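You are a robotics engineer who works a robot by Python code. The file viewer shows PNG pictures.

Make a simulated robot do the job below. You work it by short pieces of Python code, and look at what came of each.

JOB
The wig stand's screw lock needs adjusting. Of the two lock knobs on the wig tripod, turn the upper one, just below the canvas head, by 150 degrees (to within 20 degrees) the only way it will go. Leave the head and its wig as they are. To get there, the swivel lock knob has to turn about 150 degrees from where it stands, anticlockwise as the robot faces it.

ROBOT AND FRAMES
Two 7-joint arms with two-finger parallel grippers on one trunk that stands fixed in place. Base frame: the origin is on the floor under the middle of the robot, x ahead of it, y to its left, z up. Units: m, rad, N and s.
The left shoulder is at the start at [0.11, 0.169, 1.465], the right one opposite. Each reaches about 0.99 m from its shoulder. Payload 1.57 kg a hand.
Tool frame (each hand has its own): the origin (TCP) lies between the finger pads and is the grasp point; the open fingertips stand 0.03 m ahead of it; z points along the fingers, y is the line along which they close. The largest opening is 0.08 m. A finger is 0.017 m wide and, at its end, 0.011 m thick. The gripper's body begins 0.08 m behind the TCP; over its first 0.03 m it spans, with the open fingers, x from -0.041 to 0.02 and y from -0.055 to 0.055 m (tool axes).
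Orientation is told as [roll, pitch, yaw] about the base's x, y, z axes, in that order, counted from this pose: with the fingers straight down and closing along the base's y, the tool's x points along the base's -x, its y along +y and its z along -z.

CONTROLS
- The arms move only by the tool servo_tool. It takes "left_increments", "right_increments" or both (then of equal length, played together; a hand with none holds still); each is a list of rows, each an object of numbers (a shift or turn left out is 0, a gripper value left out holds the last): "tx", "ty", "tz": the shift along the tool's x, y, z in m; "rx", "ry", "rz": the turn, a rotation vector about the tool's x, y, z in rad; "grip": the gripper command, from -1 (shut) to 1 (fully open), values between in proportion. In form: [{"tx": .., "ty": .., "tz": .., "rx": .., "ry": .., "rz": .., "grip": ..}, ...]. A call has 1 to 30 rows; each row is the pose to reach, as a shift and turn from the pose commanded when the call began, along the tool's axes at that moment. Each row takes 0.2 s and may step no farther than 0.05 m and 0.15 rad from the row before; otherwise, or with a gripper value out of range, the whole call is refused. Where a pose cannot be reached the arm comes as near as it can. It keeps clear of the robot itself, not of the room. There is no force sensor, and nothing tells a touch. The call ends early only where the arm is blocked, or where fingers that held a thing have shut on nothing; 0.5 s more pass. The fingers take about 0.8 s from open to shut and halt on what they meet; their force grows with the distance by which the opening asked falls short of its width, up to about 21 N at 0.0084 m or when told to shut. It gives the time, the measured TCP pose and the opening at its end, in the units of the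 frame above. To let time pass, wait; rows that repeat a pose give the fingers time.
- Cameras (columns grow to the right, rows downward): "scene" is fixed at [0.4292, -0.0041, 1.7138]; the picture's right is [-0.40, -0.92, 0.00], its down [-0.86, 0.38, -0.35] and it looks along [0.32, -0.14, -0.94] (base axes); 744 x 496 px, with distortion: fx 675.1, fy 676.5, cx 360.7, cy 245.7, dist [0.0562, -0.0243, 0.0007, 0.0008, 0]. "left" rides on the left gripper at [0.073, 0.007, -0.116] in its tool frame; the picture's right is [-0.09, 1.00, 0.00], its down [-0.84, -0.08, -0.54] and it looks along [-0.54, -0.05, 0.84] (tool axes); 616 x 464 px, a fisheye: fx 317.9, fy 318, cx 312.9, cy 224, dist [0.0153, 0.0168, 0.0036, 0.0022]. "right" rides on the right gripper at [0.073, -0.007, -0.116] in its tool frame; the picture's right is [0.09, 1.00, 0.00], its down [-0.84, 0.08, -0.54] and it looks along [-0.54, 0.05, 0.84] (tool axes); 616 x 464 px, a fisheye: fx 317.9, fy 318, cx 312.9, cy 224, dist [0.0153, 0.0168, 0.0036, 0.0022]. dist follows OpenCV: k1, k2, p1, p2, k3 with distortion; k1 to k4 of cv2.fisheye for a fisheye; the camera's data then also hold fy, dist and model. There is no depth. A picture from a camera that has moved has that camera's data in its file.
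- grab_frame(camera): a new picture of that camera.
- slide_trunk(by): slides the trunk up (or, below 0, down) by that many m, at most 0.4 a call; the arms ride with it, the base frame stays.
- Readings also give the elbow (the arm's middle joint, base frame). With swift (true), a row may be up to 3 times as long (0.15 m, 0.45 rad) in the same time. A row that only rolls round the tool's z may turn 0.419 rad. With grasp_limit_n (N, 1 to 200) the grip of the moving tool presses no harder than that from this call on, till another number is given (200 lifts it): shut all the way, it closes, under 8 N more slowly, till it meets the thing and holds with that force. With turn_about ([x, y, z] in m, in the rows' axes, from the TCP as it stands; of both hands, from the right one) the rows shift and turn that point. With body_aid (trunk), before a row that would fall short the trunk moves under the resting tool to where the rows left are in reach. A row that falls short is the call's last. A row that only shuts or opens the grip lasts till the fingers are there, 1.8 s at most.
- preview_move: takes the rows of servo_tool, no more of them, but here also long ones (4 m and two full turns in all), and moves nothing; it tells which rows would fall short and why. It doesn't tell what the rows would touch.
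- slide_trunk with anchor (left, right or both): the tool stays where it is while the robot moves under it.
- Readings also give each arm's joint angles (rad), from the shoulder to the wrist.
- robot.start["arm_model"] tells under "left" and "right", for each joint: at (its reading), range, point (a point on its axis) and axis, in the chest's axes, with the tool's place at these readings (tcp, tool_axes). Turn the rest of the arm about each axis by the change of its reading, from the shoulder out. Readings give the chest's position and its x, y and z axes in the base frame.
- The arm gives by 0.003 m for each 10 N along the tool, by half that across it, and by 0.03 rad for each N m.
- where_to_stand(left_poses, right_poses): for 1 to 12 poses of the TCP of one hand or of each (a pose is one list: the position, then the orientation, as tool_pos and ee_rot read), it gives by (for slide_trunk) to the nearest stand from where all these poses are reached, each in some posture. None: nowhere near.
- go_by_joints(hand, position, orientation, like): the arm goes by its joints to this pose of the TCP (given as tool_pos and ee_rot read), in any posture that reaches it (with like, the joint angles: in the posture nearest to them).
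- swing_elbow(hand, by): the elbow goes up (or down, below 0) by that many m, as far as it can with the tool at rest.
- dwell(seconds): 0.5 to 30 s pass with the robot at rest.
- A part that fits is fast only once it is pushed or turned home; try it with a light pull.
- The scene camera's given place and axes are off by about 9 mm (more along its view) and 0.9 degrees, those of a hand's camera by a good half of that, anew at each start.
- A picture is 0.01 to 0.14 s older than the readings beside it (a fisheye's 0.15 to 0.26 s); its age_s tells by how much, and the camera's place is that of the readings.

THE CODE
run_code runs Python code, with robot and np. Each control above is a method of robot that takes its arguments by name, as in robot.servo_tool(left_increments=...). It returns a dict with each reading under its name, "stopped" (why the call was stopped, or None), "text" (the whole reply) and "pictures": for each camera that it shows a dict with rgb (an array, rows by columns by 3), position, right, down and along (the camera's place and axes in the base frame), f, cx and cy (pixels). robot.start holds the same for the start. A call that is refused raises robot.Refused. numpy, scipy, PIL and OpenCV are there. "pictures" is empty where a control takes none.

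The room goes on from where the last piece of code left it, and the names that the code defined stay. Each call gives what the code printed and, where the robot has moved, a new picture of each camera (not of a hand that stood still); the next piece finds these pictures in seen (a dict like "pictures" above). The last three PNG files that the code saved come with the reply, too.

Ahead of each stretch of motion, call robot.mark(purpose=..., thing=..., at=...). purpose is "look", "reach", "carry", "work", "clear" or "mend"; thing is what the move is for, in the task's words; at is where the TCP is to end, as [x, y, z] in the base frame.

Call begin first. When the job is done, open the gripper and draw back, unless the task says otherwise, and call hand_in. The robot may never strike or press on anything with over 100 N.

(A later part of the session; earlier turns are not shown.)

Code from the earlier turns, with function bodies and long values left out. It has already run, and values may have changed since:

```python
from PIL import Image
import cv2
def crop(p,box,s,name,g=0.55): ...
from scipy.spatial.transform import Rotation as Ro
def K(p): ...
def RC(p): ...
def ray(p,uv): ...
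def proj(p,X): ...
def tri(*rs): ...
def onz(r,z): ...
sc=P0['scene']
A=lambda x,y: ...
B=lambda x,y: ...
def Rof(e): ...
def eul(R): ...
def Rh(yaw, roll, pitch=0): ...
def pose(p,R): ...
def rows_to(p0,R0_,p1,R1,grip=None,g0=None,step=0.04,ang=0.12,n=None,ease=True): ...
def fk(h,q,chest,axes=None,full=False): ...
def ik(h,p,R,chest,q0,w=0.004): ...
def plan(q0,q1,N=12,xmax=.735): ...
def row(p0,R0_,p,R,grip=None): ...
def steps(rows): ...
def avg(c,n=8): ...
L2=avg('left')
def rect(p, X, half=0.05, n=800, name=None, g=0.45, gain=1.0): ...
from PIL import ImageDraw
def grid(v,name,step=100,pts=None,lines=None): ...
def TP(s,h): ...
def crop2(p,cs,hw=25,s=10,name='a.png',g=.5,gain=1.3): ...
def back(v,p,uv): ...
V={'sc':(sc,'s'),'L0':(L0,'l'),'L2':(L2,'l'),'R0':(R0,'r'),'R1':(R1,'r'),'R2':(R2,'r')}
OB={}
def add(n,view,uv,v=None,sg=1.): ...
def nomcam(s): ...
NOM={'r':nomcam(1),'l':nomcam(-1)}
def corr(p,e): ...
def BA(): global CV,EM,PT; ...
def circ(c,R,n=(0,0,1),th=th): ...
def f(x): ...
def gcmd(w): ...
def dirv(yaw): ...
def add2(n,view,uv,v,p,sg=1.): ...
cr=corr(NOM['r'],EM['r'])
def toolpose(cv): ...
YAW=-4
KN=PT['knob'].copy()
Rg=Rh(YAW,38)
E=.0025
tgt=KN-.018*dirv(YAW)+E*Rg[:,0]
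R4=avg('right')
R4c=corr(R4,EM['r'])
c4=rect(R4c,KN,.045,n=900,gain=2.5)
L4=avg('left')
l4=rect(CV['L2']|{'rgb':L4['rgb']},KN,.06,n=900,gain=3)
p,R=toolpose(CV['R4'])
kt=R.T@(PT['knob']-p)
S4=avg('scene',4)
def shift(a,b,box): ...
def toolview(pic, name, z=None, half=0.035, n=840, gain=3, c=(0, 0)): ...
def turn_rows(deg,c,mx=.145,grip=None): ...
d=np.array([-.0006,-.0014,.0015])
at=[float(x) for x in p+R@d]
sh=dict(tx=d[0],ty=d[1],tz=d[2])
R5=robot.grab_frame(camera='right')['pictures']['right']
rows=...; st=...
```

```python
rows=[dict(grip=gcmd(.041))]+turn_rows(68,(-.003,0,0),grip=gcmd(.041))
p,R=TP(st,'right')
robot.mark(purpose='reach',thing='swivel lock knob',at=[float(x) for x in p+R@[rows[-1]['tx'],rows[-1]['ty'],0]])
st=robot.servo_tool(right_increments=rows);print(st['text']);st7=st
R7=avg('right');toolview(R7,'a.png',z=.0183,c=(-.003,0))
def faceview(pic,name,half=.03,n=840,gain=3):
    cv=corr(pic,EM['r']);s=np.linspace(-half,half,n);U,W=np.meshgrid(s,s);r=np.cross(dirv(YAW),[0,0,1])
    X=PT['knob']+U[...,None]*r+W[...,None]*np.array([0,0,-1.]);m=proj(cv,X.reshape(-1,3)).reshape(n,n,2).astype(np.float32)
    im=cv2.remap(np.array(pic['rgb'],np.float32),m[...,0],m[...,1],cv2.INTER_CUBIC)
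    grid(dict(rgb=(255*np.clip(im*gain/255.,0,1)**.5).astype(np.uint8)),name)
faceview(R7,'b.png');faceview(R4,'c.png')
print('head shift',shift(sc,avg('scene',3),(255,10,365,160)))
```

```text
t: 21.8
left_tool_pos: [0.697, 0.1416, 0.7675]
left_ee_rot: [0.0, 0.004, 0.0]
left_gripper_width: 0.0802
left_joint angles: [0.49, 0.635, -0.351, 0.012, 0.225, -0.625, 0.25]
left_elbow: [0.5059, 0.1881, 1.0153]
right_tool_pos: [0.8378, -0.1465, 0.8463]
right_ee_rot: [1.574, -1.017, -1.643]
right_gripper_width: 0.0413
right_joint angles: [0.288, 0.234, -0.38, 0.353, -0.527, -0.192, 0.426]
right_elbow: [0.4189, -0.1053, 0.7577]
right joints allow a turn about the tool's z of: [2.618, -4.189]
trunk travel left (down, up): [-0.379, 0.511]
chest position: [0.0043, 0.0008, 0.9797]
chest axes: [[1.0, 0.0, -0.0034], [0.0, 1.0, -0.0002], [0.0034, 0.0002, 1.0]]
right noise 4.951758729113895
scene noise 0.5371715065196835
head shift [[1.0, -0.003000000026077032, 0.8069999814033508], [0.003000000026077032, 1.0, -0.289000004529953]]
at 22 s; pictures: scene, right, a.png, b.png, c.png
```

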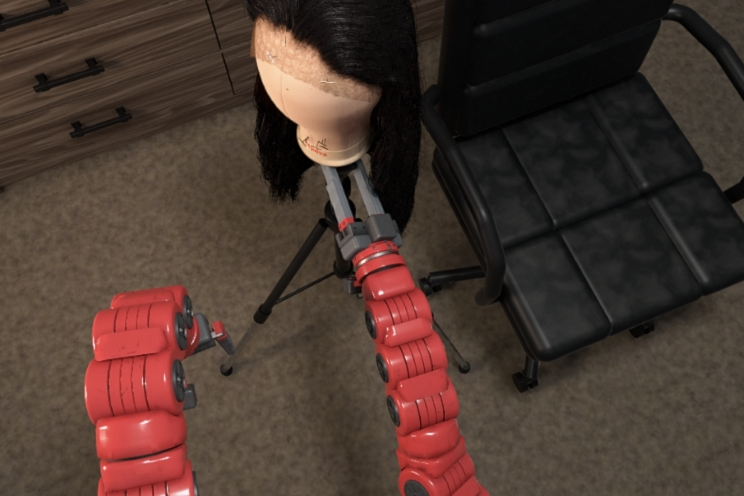

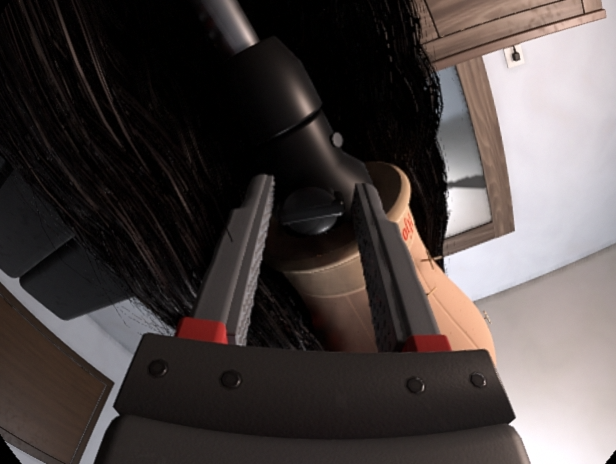

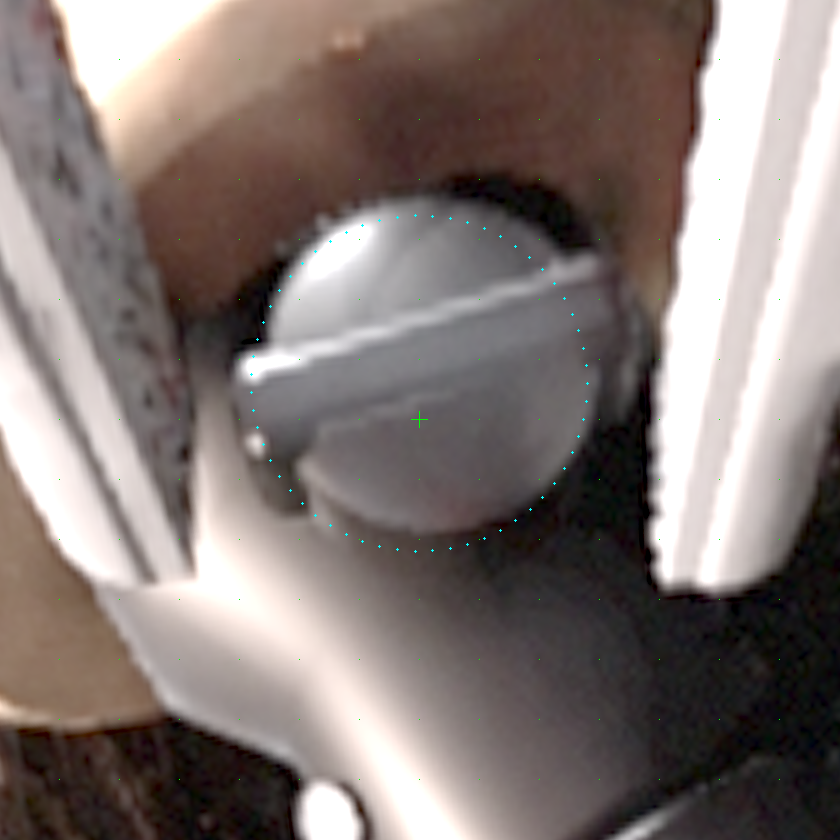

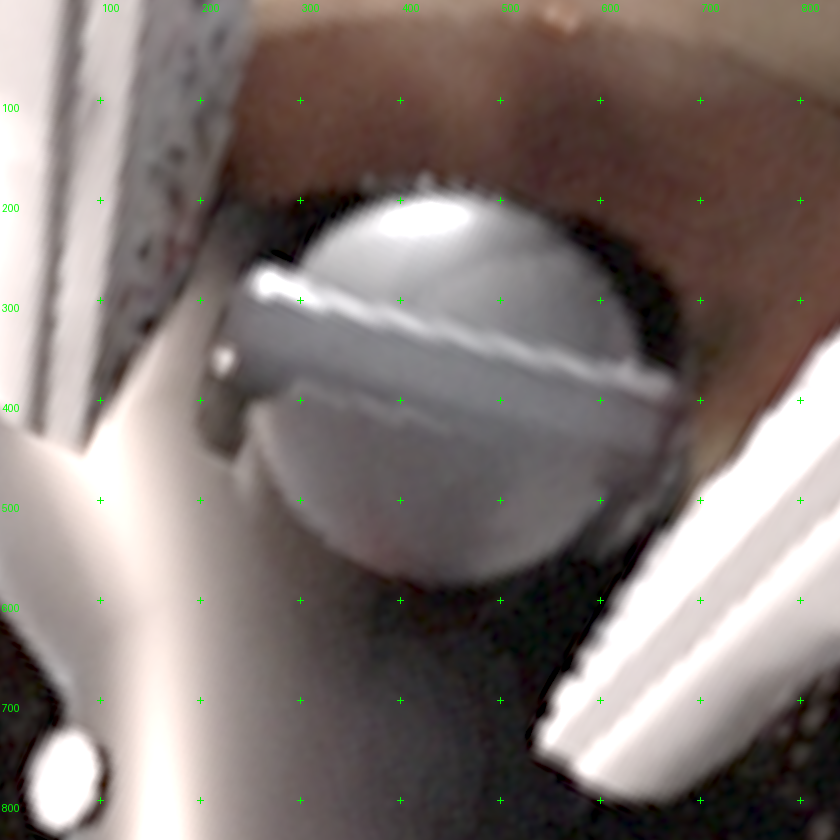

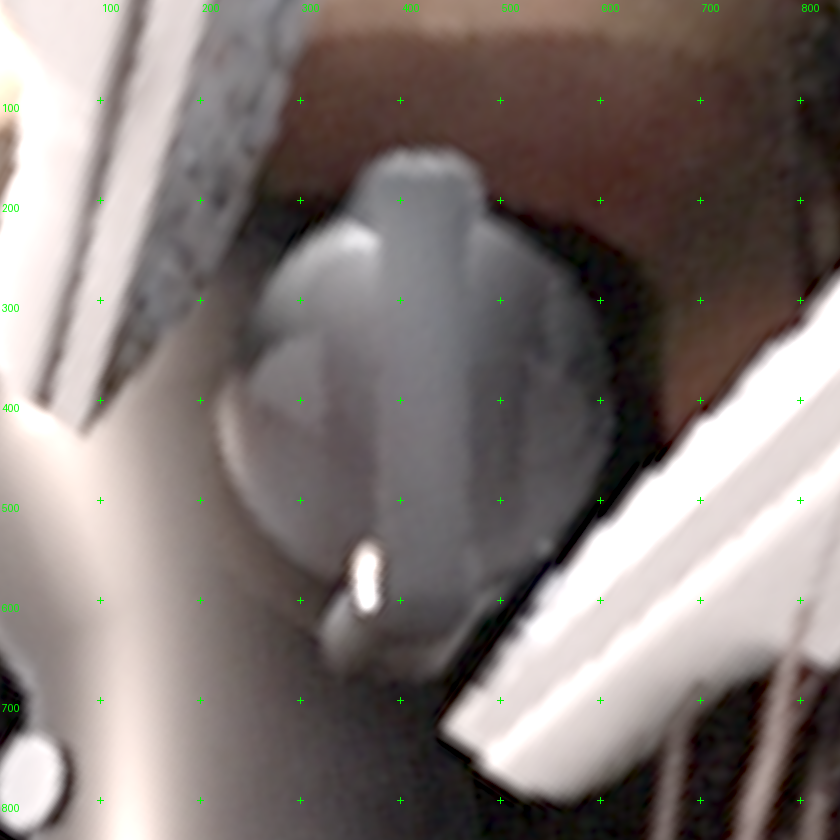

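```python
p,R=TP(st,'right')
d=np.array([-.0015,-.001,0]);at=[float(x) for x in p+R@d]
robot.mark(purpose='reach',thing='swivel lock knob',at=at)
sh=dict(tx=d[0],ty=d[1],tz=d[2])
st=robot.servo_tool(right_increments=[sh,dict(sh,grip=-1)]);print(st['stopped'],st['right_gripper_width'],st['right_tool_pos'],st['right_ee_rot'])
R8=robot.grab_frame(camera='right')['pictures']['right']
if st['stopped'] is None and .029<st['right_gripper_width']<.036:
    rows=turn_rows(-74,(-.0028,0,0))
    robot.mark(purpose='work',thing='swivel lock knob',at=[float(x) for x in np.array(at)+R@[rows[-1]['tx'],rows[-1]['ty'],0]])
    st=robot.servo_tool(right_increments=rows);print(st['text']);st9=st
    R9=avg('right');toolview(R9,'b.png',z=.0183,c=(-.003,0));faceview(R9,'c.png')
    print('head shift',shift(sc,avg('scene',3),(255,10,365,160)))
toolview(R8,'a.png',z=.0183,c=(-.003,0))
```

```text
None 0.0344 [0.839, -0.1502, 0.8475] [1.566, -1.018, -1.638]
t: 25.8
left_tool_pos: [0.6974, 0.1415, 0.7672]
left_ee_rot: [0.0, 0.004, 0.0]
left_gripper_width: 0.0802
left_joint angles: [0.494, 0.635, -0.353, 0.014, 0.225, -0.625, 0.251]
left_elbow: [0.5059, 0.1881, 1.0153]
right_tool_pos: [0.8385, -0.1515, 0.8473]
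right_ee_rot: [-1.561, -0.847, 1.501]
right_gripper_width: 0.035
right_joint angles: [0.04, 0.244, -0.127, 0.387, -0.293, -0.239, -0.691]
right_elbow: [0.4276, -0.1316, 0.7365]
right joints allow a turn about the tool's z of: [3.84, -2.967]
trunk travel left (down, up): [-0.379, 0.511]
chest position: [0.0042, 0.001, 0.981]
chest axes: [[1.0, 0.0, -0.0044], [0.0, 1.0, -0.0002], [0.0044, 0.0002, 1.0]]
right noise 3.519330382389457
scene noise 0.5376215332492477
head shift [[1.0, -0.004000000189989805, 0.9950000047683716], [0.004000000189989805, 1.0, -0.7300000190734863]]
at 26 s; pictures: scene, right, b.png, c.png, a.png
```

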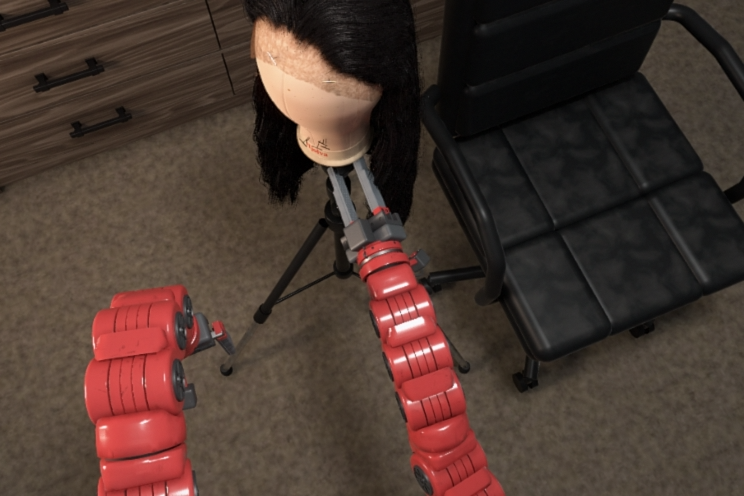

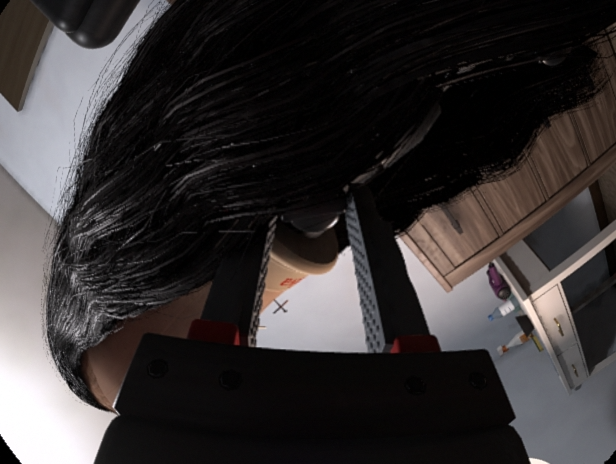

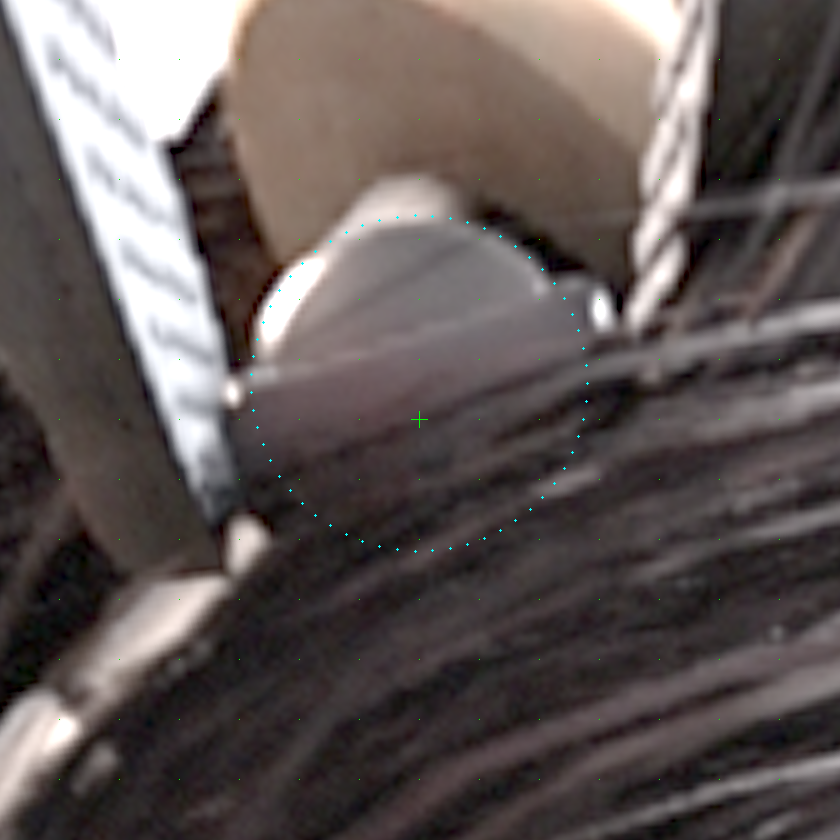

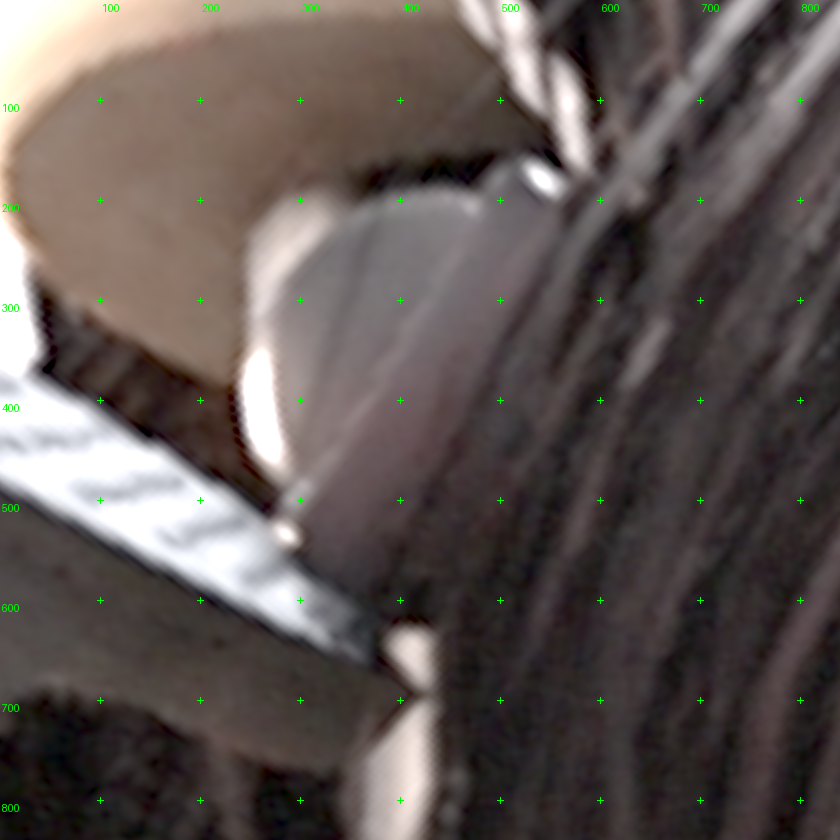

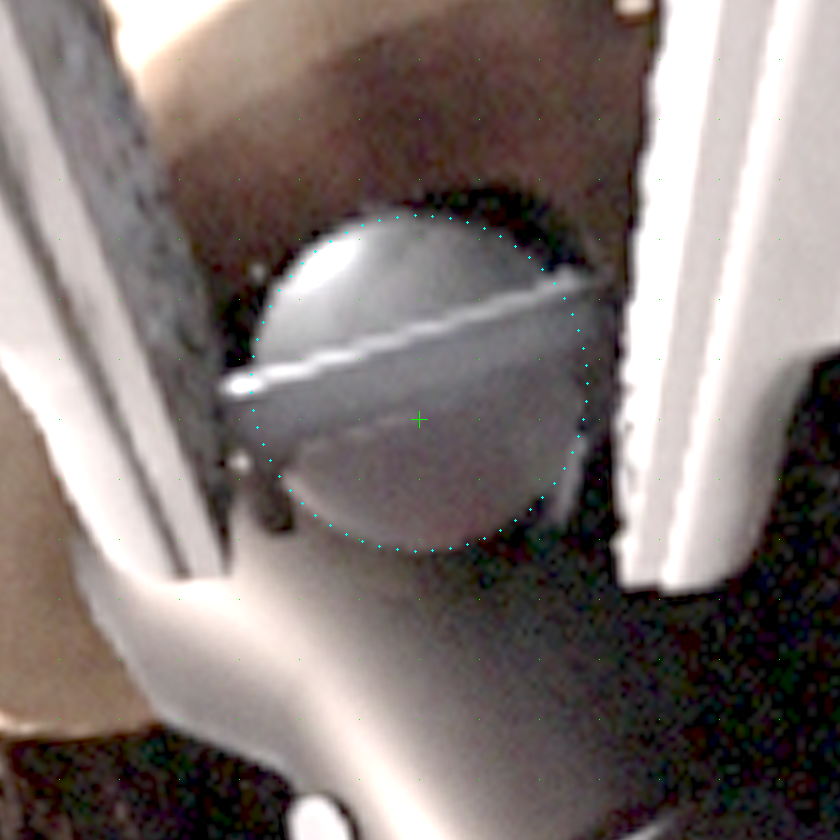

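```python
p,R=TP(st,'right');g=gcmd(.040)
rows=[dict(grip=g)]+[dict(tx=.002,tz=-z,grip=gg) for z,gg in ((.006,g),(.02,g),(.04,g),(.065,g),(.09,g),(.112,g),(.128,.5),(.135,1))]
print(robot.preview_move(right_increments=rows)['text'])
robot.mark(purpose='clear',thing='swivel lock knob',at=[float(x) for x in p+R@[.002,0,-.135]])
st=robot.servo_tool(right_increments=rows);print(st['text'])
R10=avg('right');faceview(R10,'a.png')
S10=avg('scene',3);print('head shift',shift(sc,S10,(255,10,365,160)),'feet',shift(sc,S10,(205,290,290,390)),shift(sc,S10,(440,340,490,390)))
Image.fromarray(np.hstack([(255*(np.array(a['rgb'])[0:400,200:490]/255.)**.6).astype(np.uint8) for a in (sc,S10)])).resize((1160,800),Image.BICUBIC).save('b.png')
L10=avg('left')
Image.fromarray(np.hstack([rect(L2|{'rgb':a['rgb']},[.9,-.165,.78],.13,n=600,gain=2.5)['rgb'] for a in (L2,L10)])).save('c.png')
```

```text
every row is in reach
t: 29.6
left_tool_pos: [0.6969, 0.1416, 0.7674]
left_ee_rot: [0.0, 0.004, 0.0]
left_gripper_width: 0.0802
left_joint angles: [0.489, 0.635, -0.349, 0.012, 0.223, -0.625, 0.25]
left_elbow: [0.5059, 0.1881, 1.0153]
right_tool_pos: [0.7048, -0.1426, 0.8465]
right_ee_rot: [-1.578, -0.834, 1.51]
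right_gripper_width: 0.0798
right_joint angles: [-0.12, 0.112, -0.119, 0.576, -0.302, -0.344, -0.808]
right_elbow: [0.3323, -0.1056, 0.6948]
right joints allow a turn about the tool's z of: [4.538, -3.316]
trunk travel left (down, up): [-0.379, 0.511]
chest position: [0.0022, 0.0001, 0.9804]
chest axes: [[1.0, 0.0, -0.003], [0.0, 1.0, -0.0002], [0.003, 0.0002, 1.0]]
right noise 4.162393398315984
scene noise 0.5374111702579325
head shift [[1.0, -0.007000000216066837, 2.9739999771118164], [0.007000000216066837, 1.0, -1.0010000467300415]] feet [[1.0, -0.004000000189989805, 1.7259999513626099], [0.004000000189989805, 1.0, 0.06800000369548798]] [[0.9990000128746033, 0.03400000184774399, 1.6080000400543213], [-0.03400000184774399, 0.9990000128746033, 0.5149999856948853]]
left noise 1.9418705245178776
at 30 s; pictures: scene, right, a.png, b.png, c.png
```

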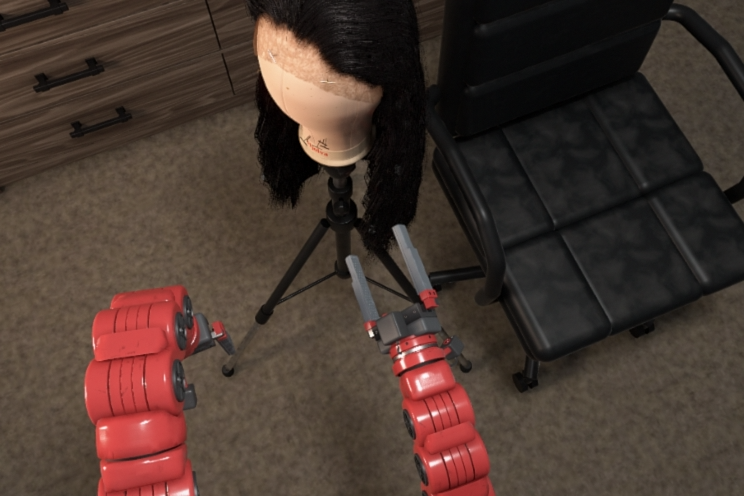

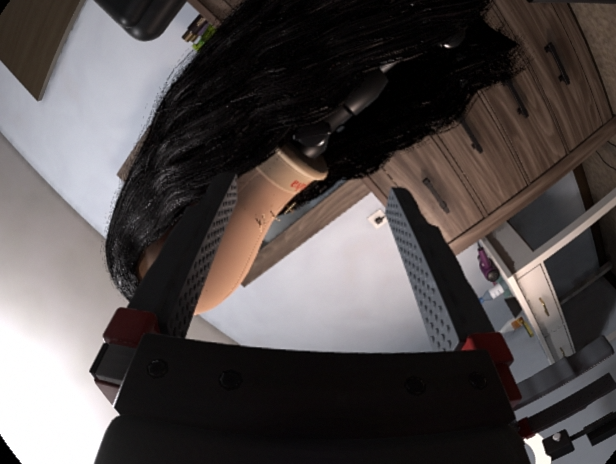

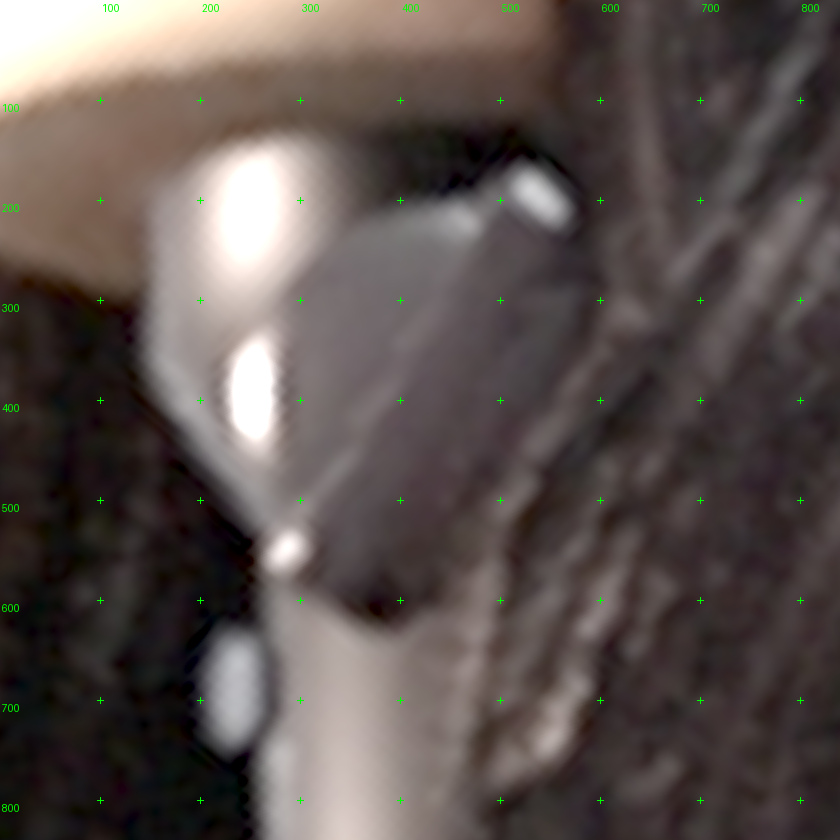

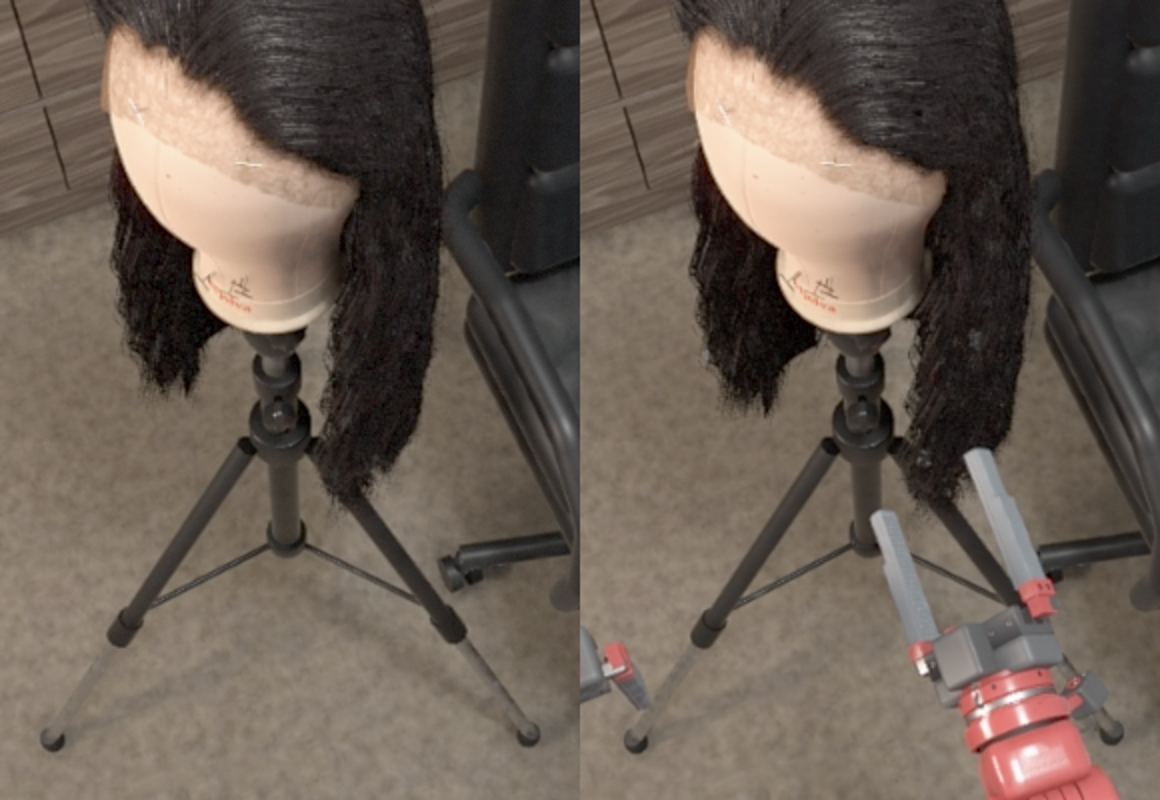

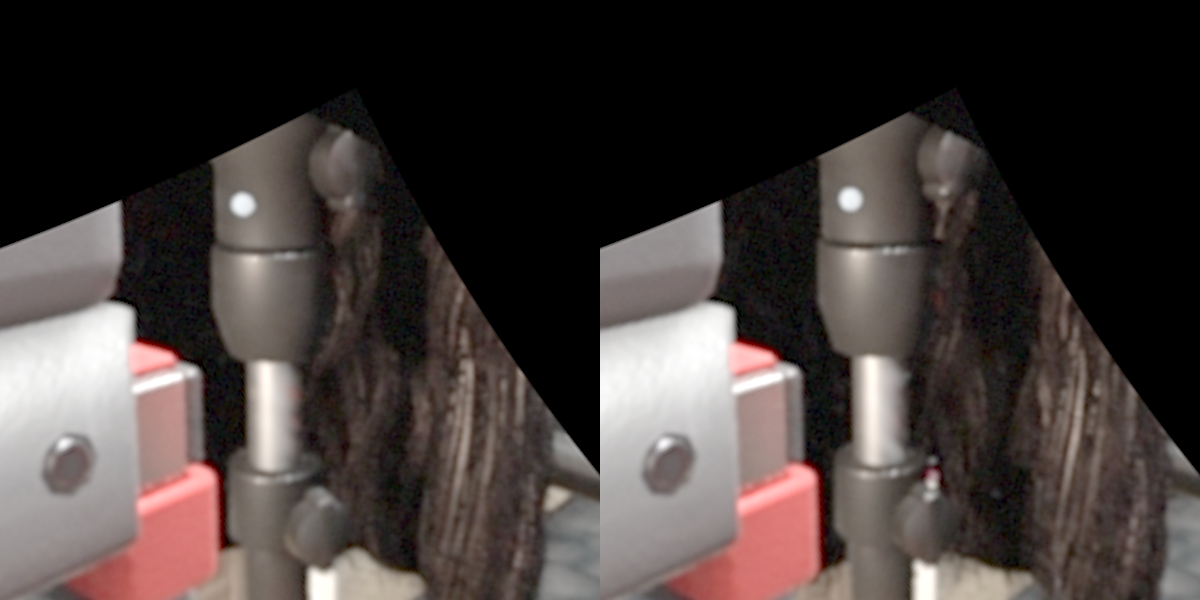

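```python
S11=avg('scene',3);R11=avg('right',4)
print('since last',shift(S10,S11,(255,10,365,160)),'since start',shift(sc,S11,(255,10,365,160)),'dresser',shift(sc,S11,(90,10,220,120)),'chair',shift(sc,S11,(450,10,600,200)))
faceview(R11,'a.png')
Image.fromarray(np.hstack([(255*(np.array(a['rgb'])[0:400,200:490]/255.)**.6).astype(np.uint8) for a in (sc,S11)])).resize((1160,800),Image.BICUBIC).save('b.png')
```

```text
scene noise 0.5367801056555787
right noise 3.3855193335808105
since last [[1.0, 0.0, -0.006000000052154064], [-0.0, 1.0, 0.0]] since start [[1.0, -0.007000000216066837, 2.9709999561309814], [0.007000000216066837, 1.0, -1.0019999742507935]] dresser [[1.0, -0.0, -0.014999999664723873], [0.0, 1.0, 0.014999999664723873]] chair [[1.0, 0.0010000000474974513, -0.11100000143051147], [-0.0010000000474974513, 1.0, 0.10300000011920929]]
at 30 s; pictures: a.png, b.png
```

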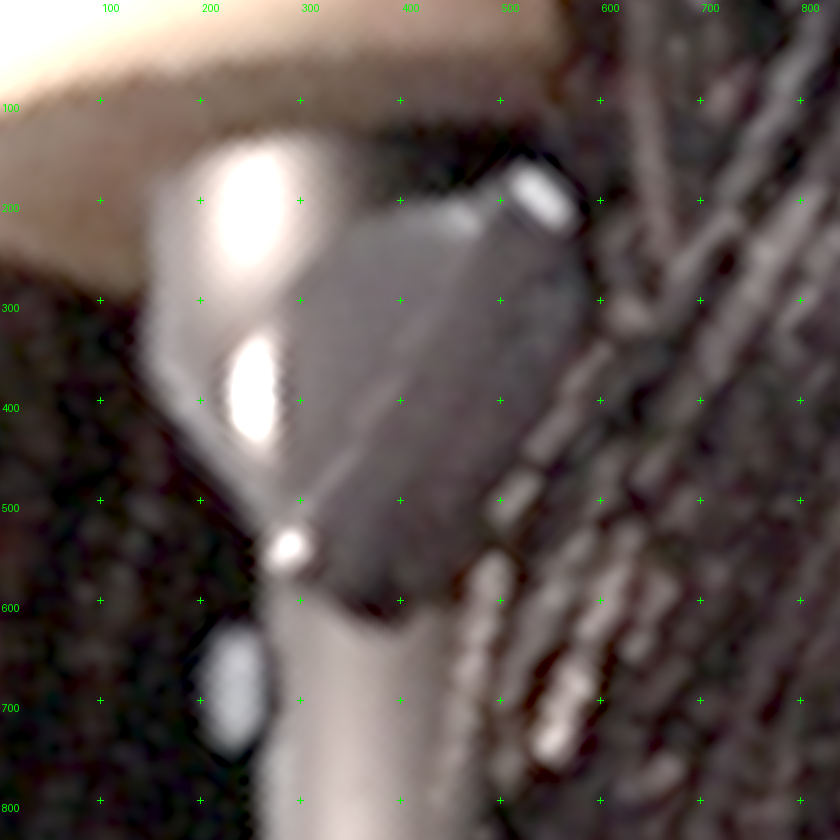

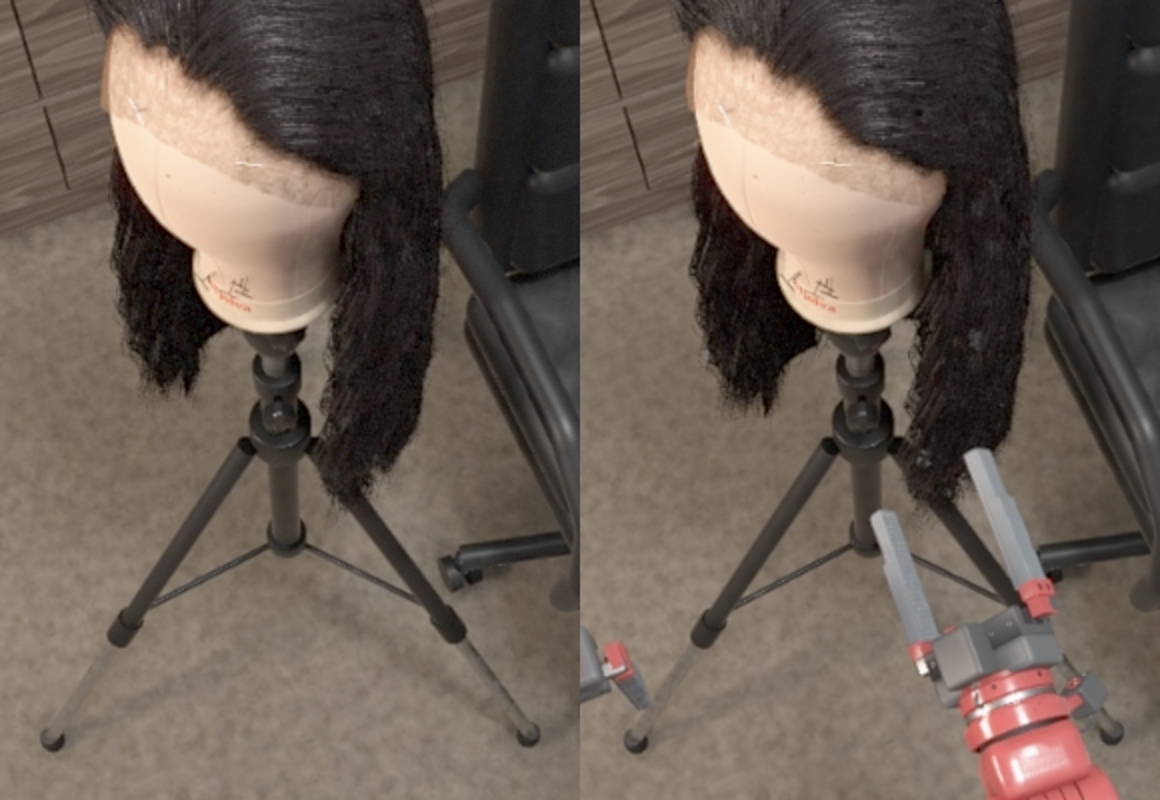

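Request:
hand_in()

```text
Handed in.
```

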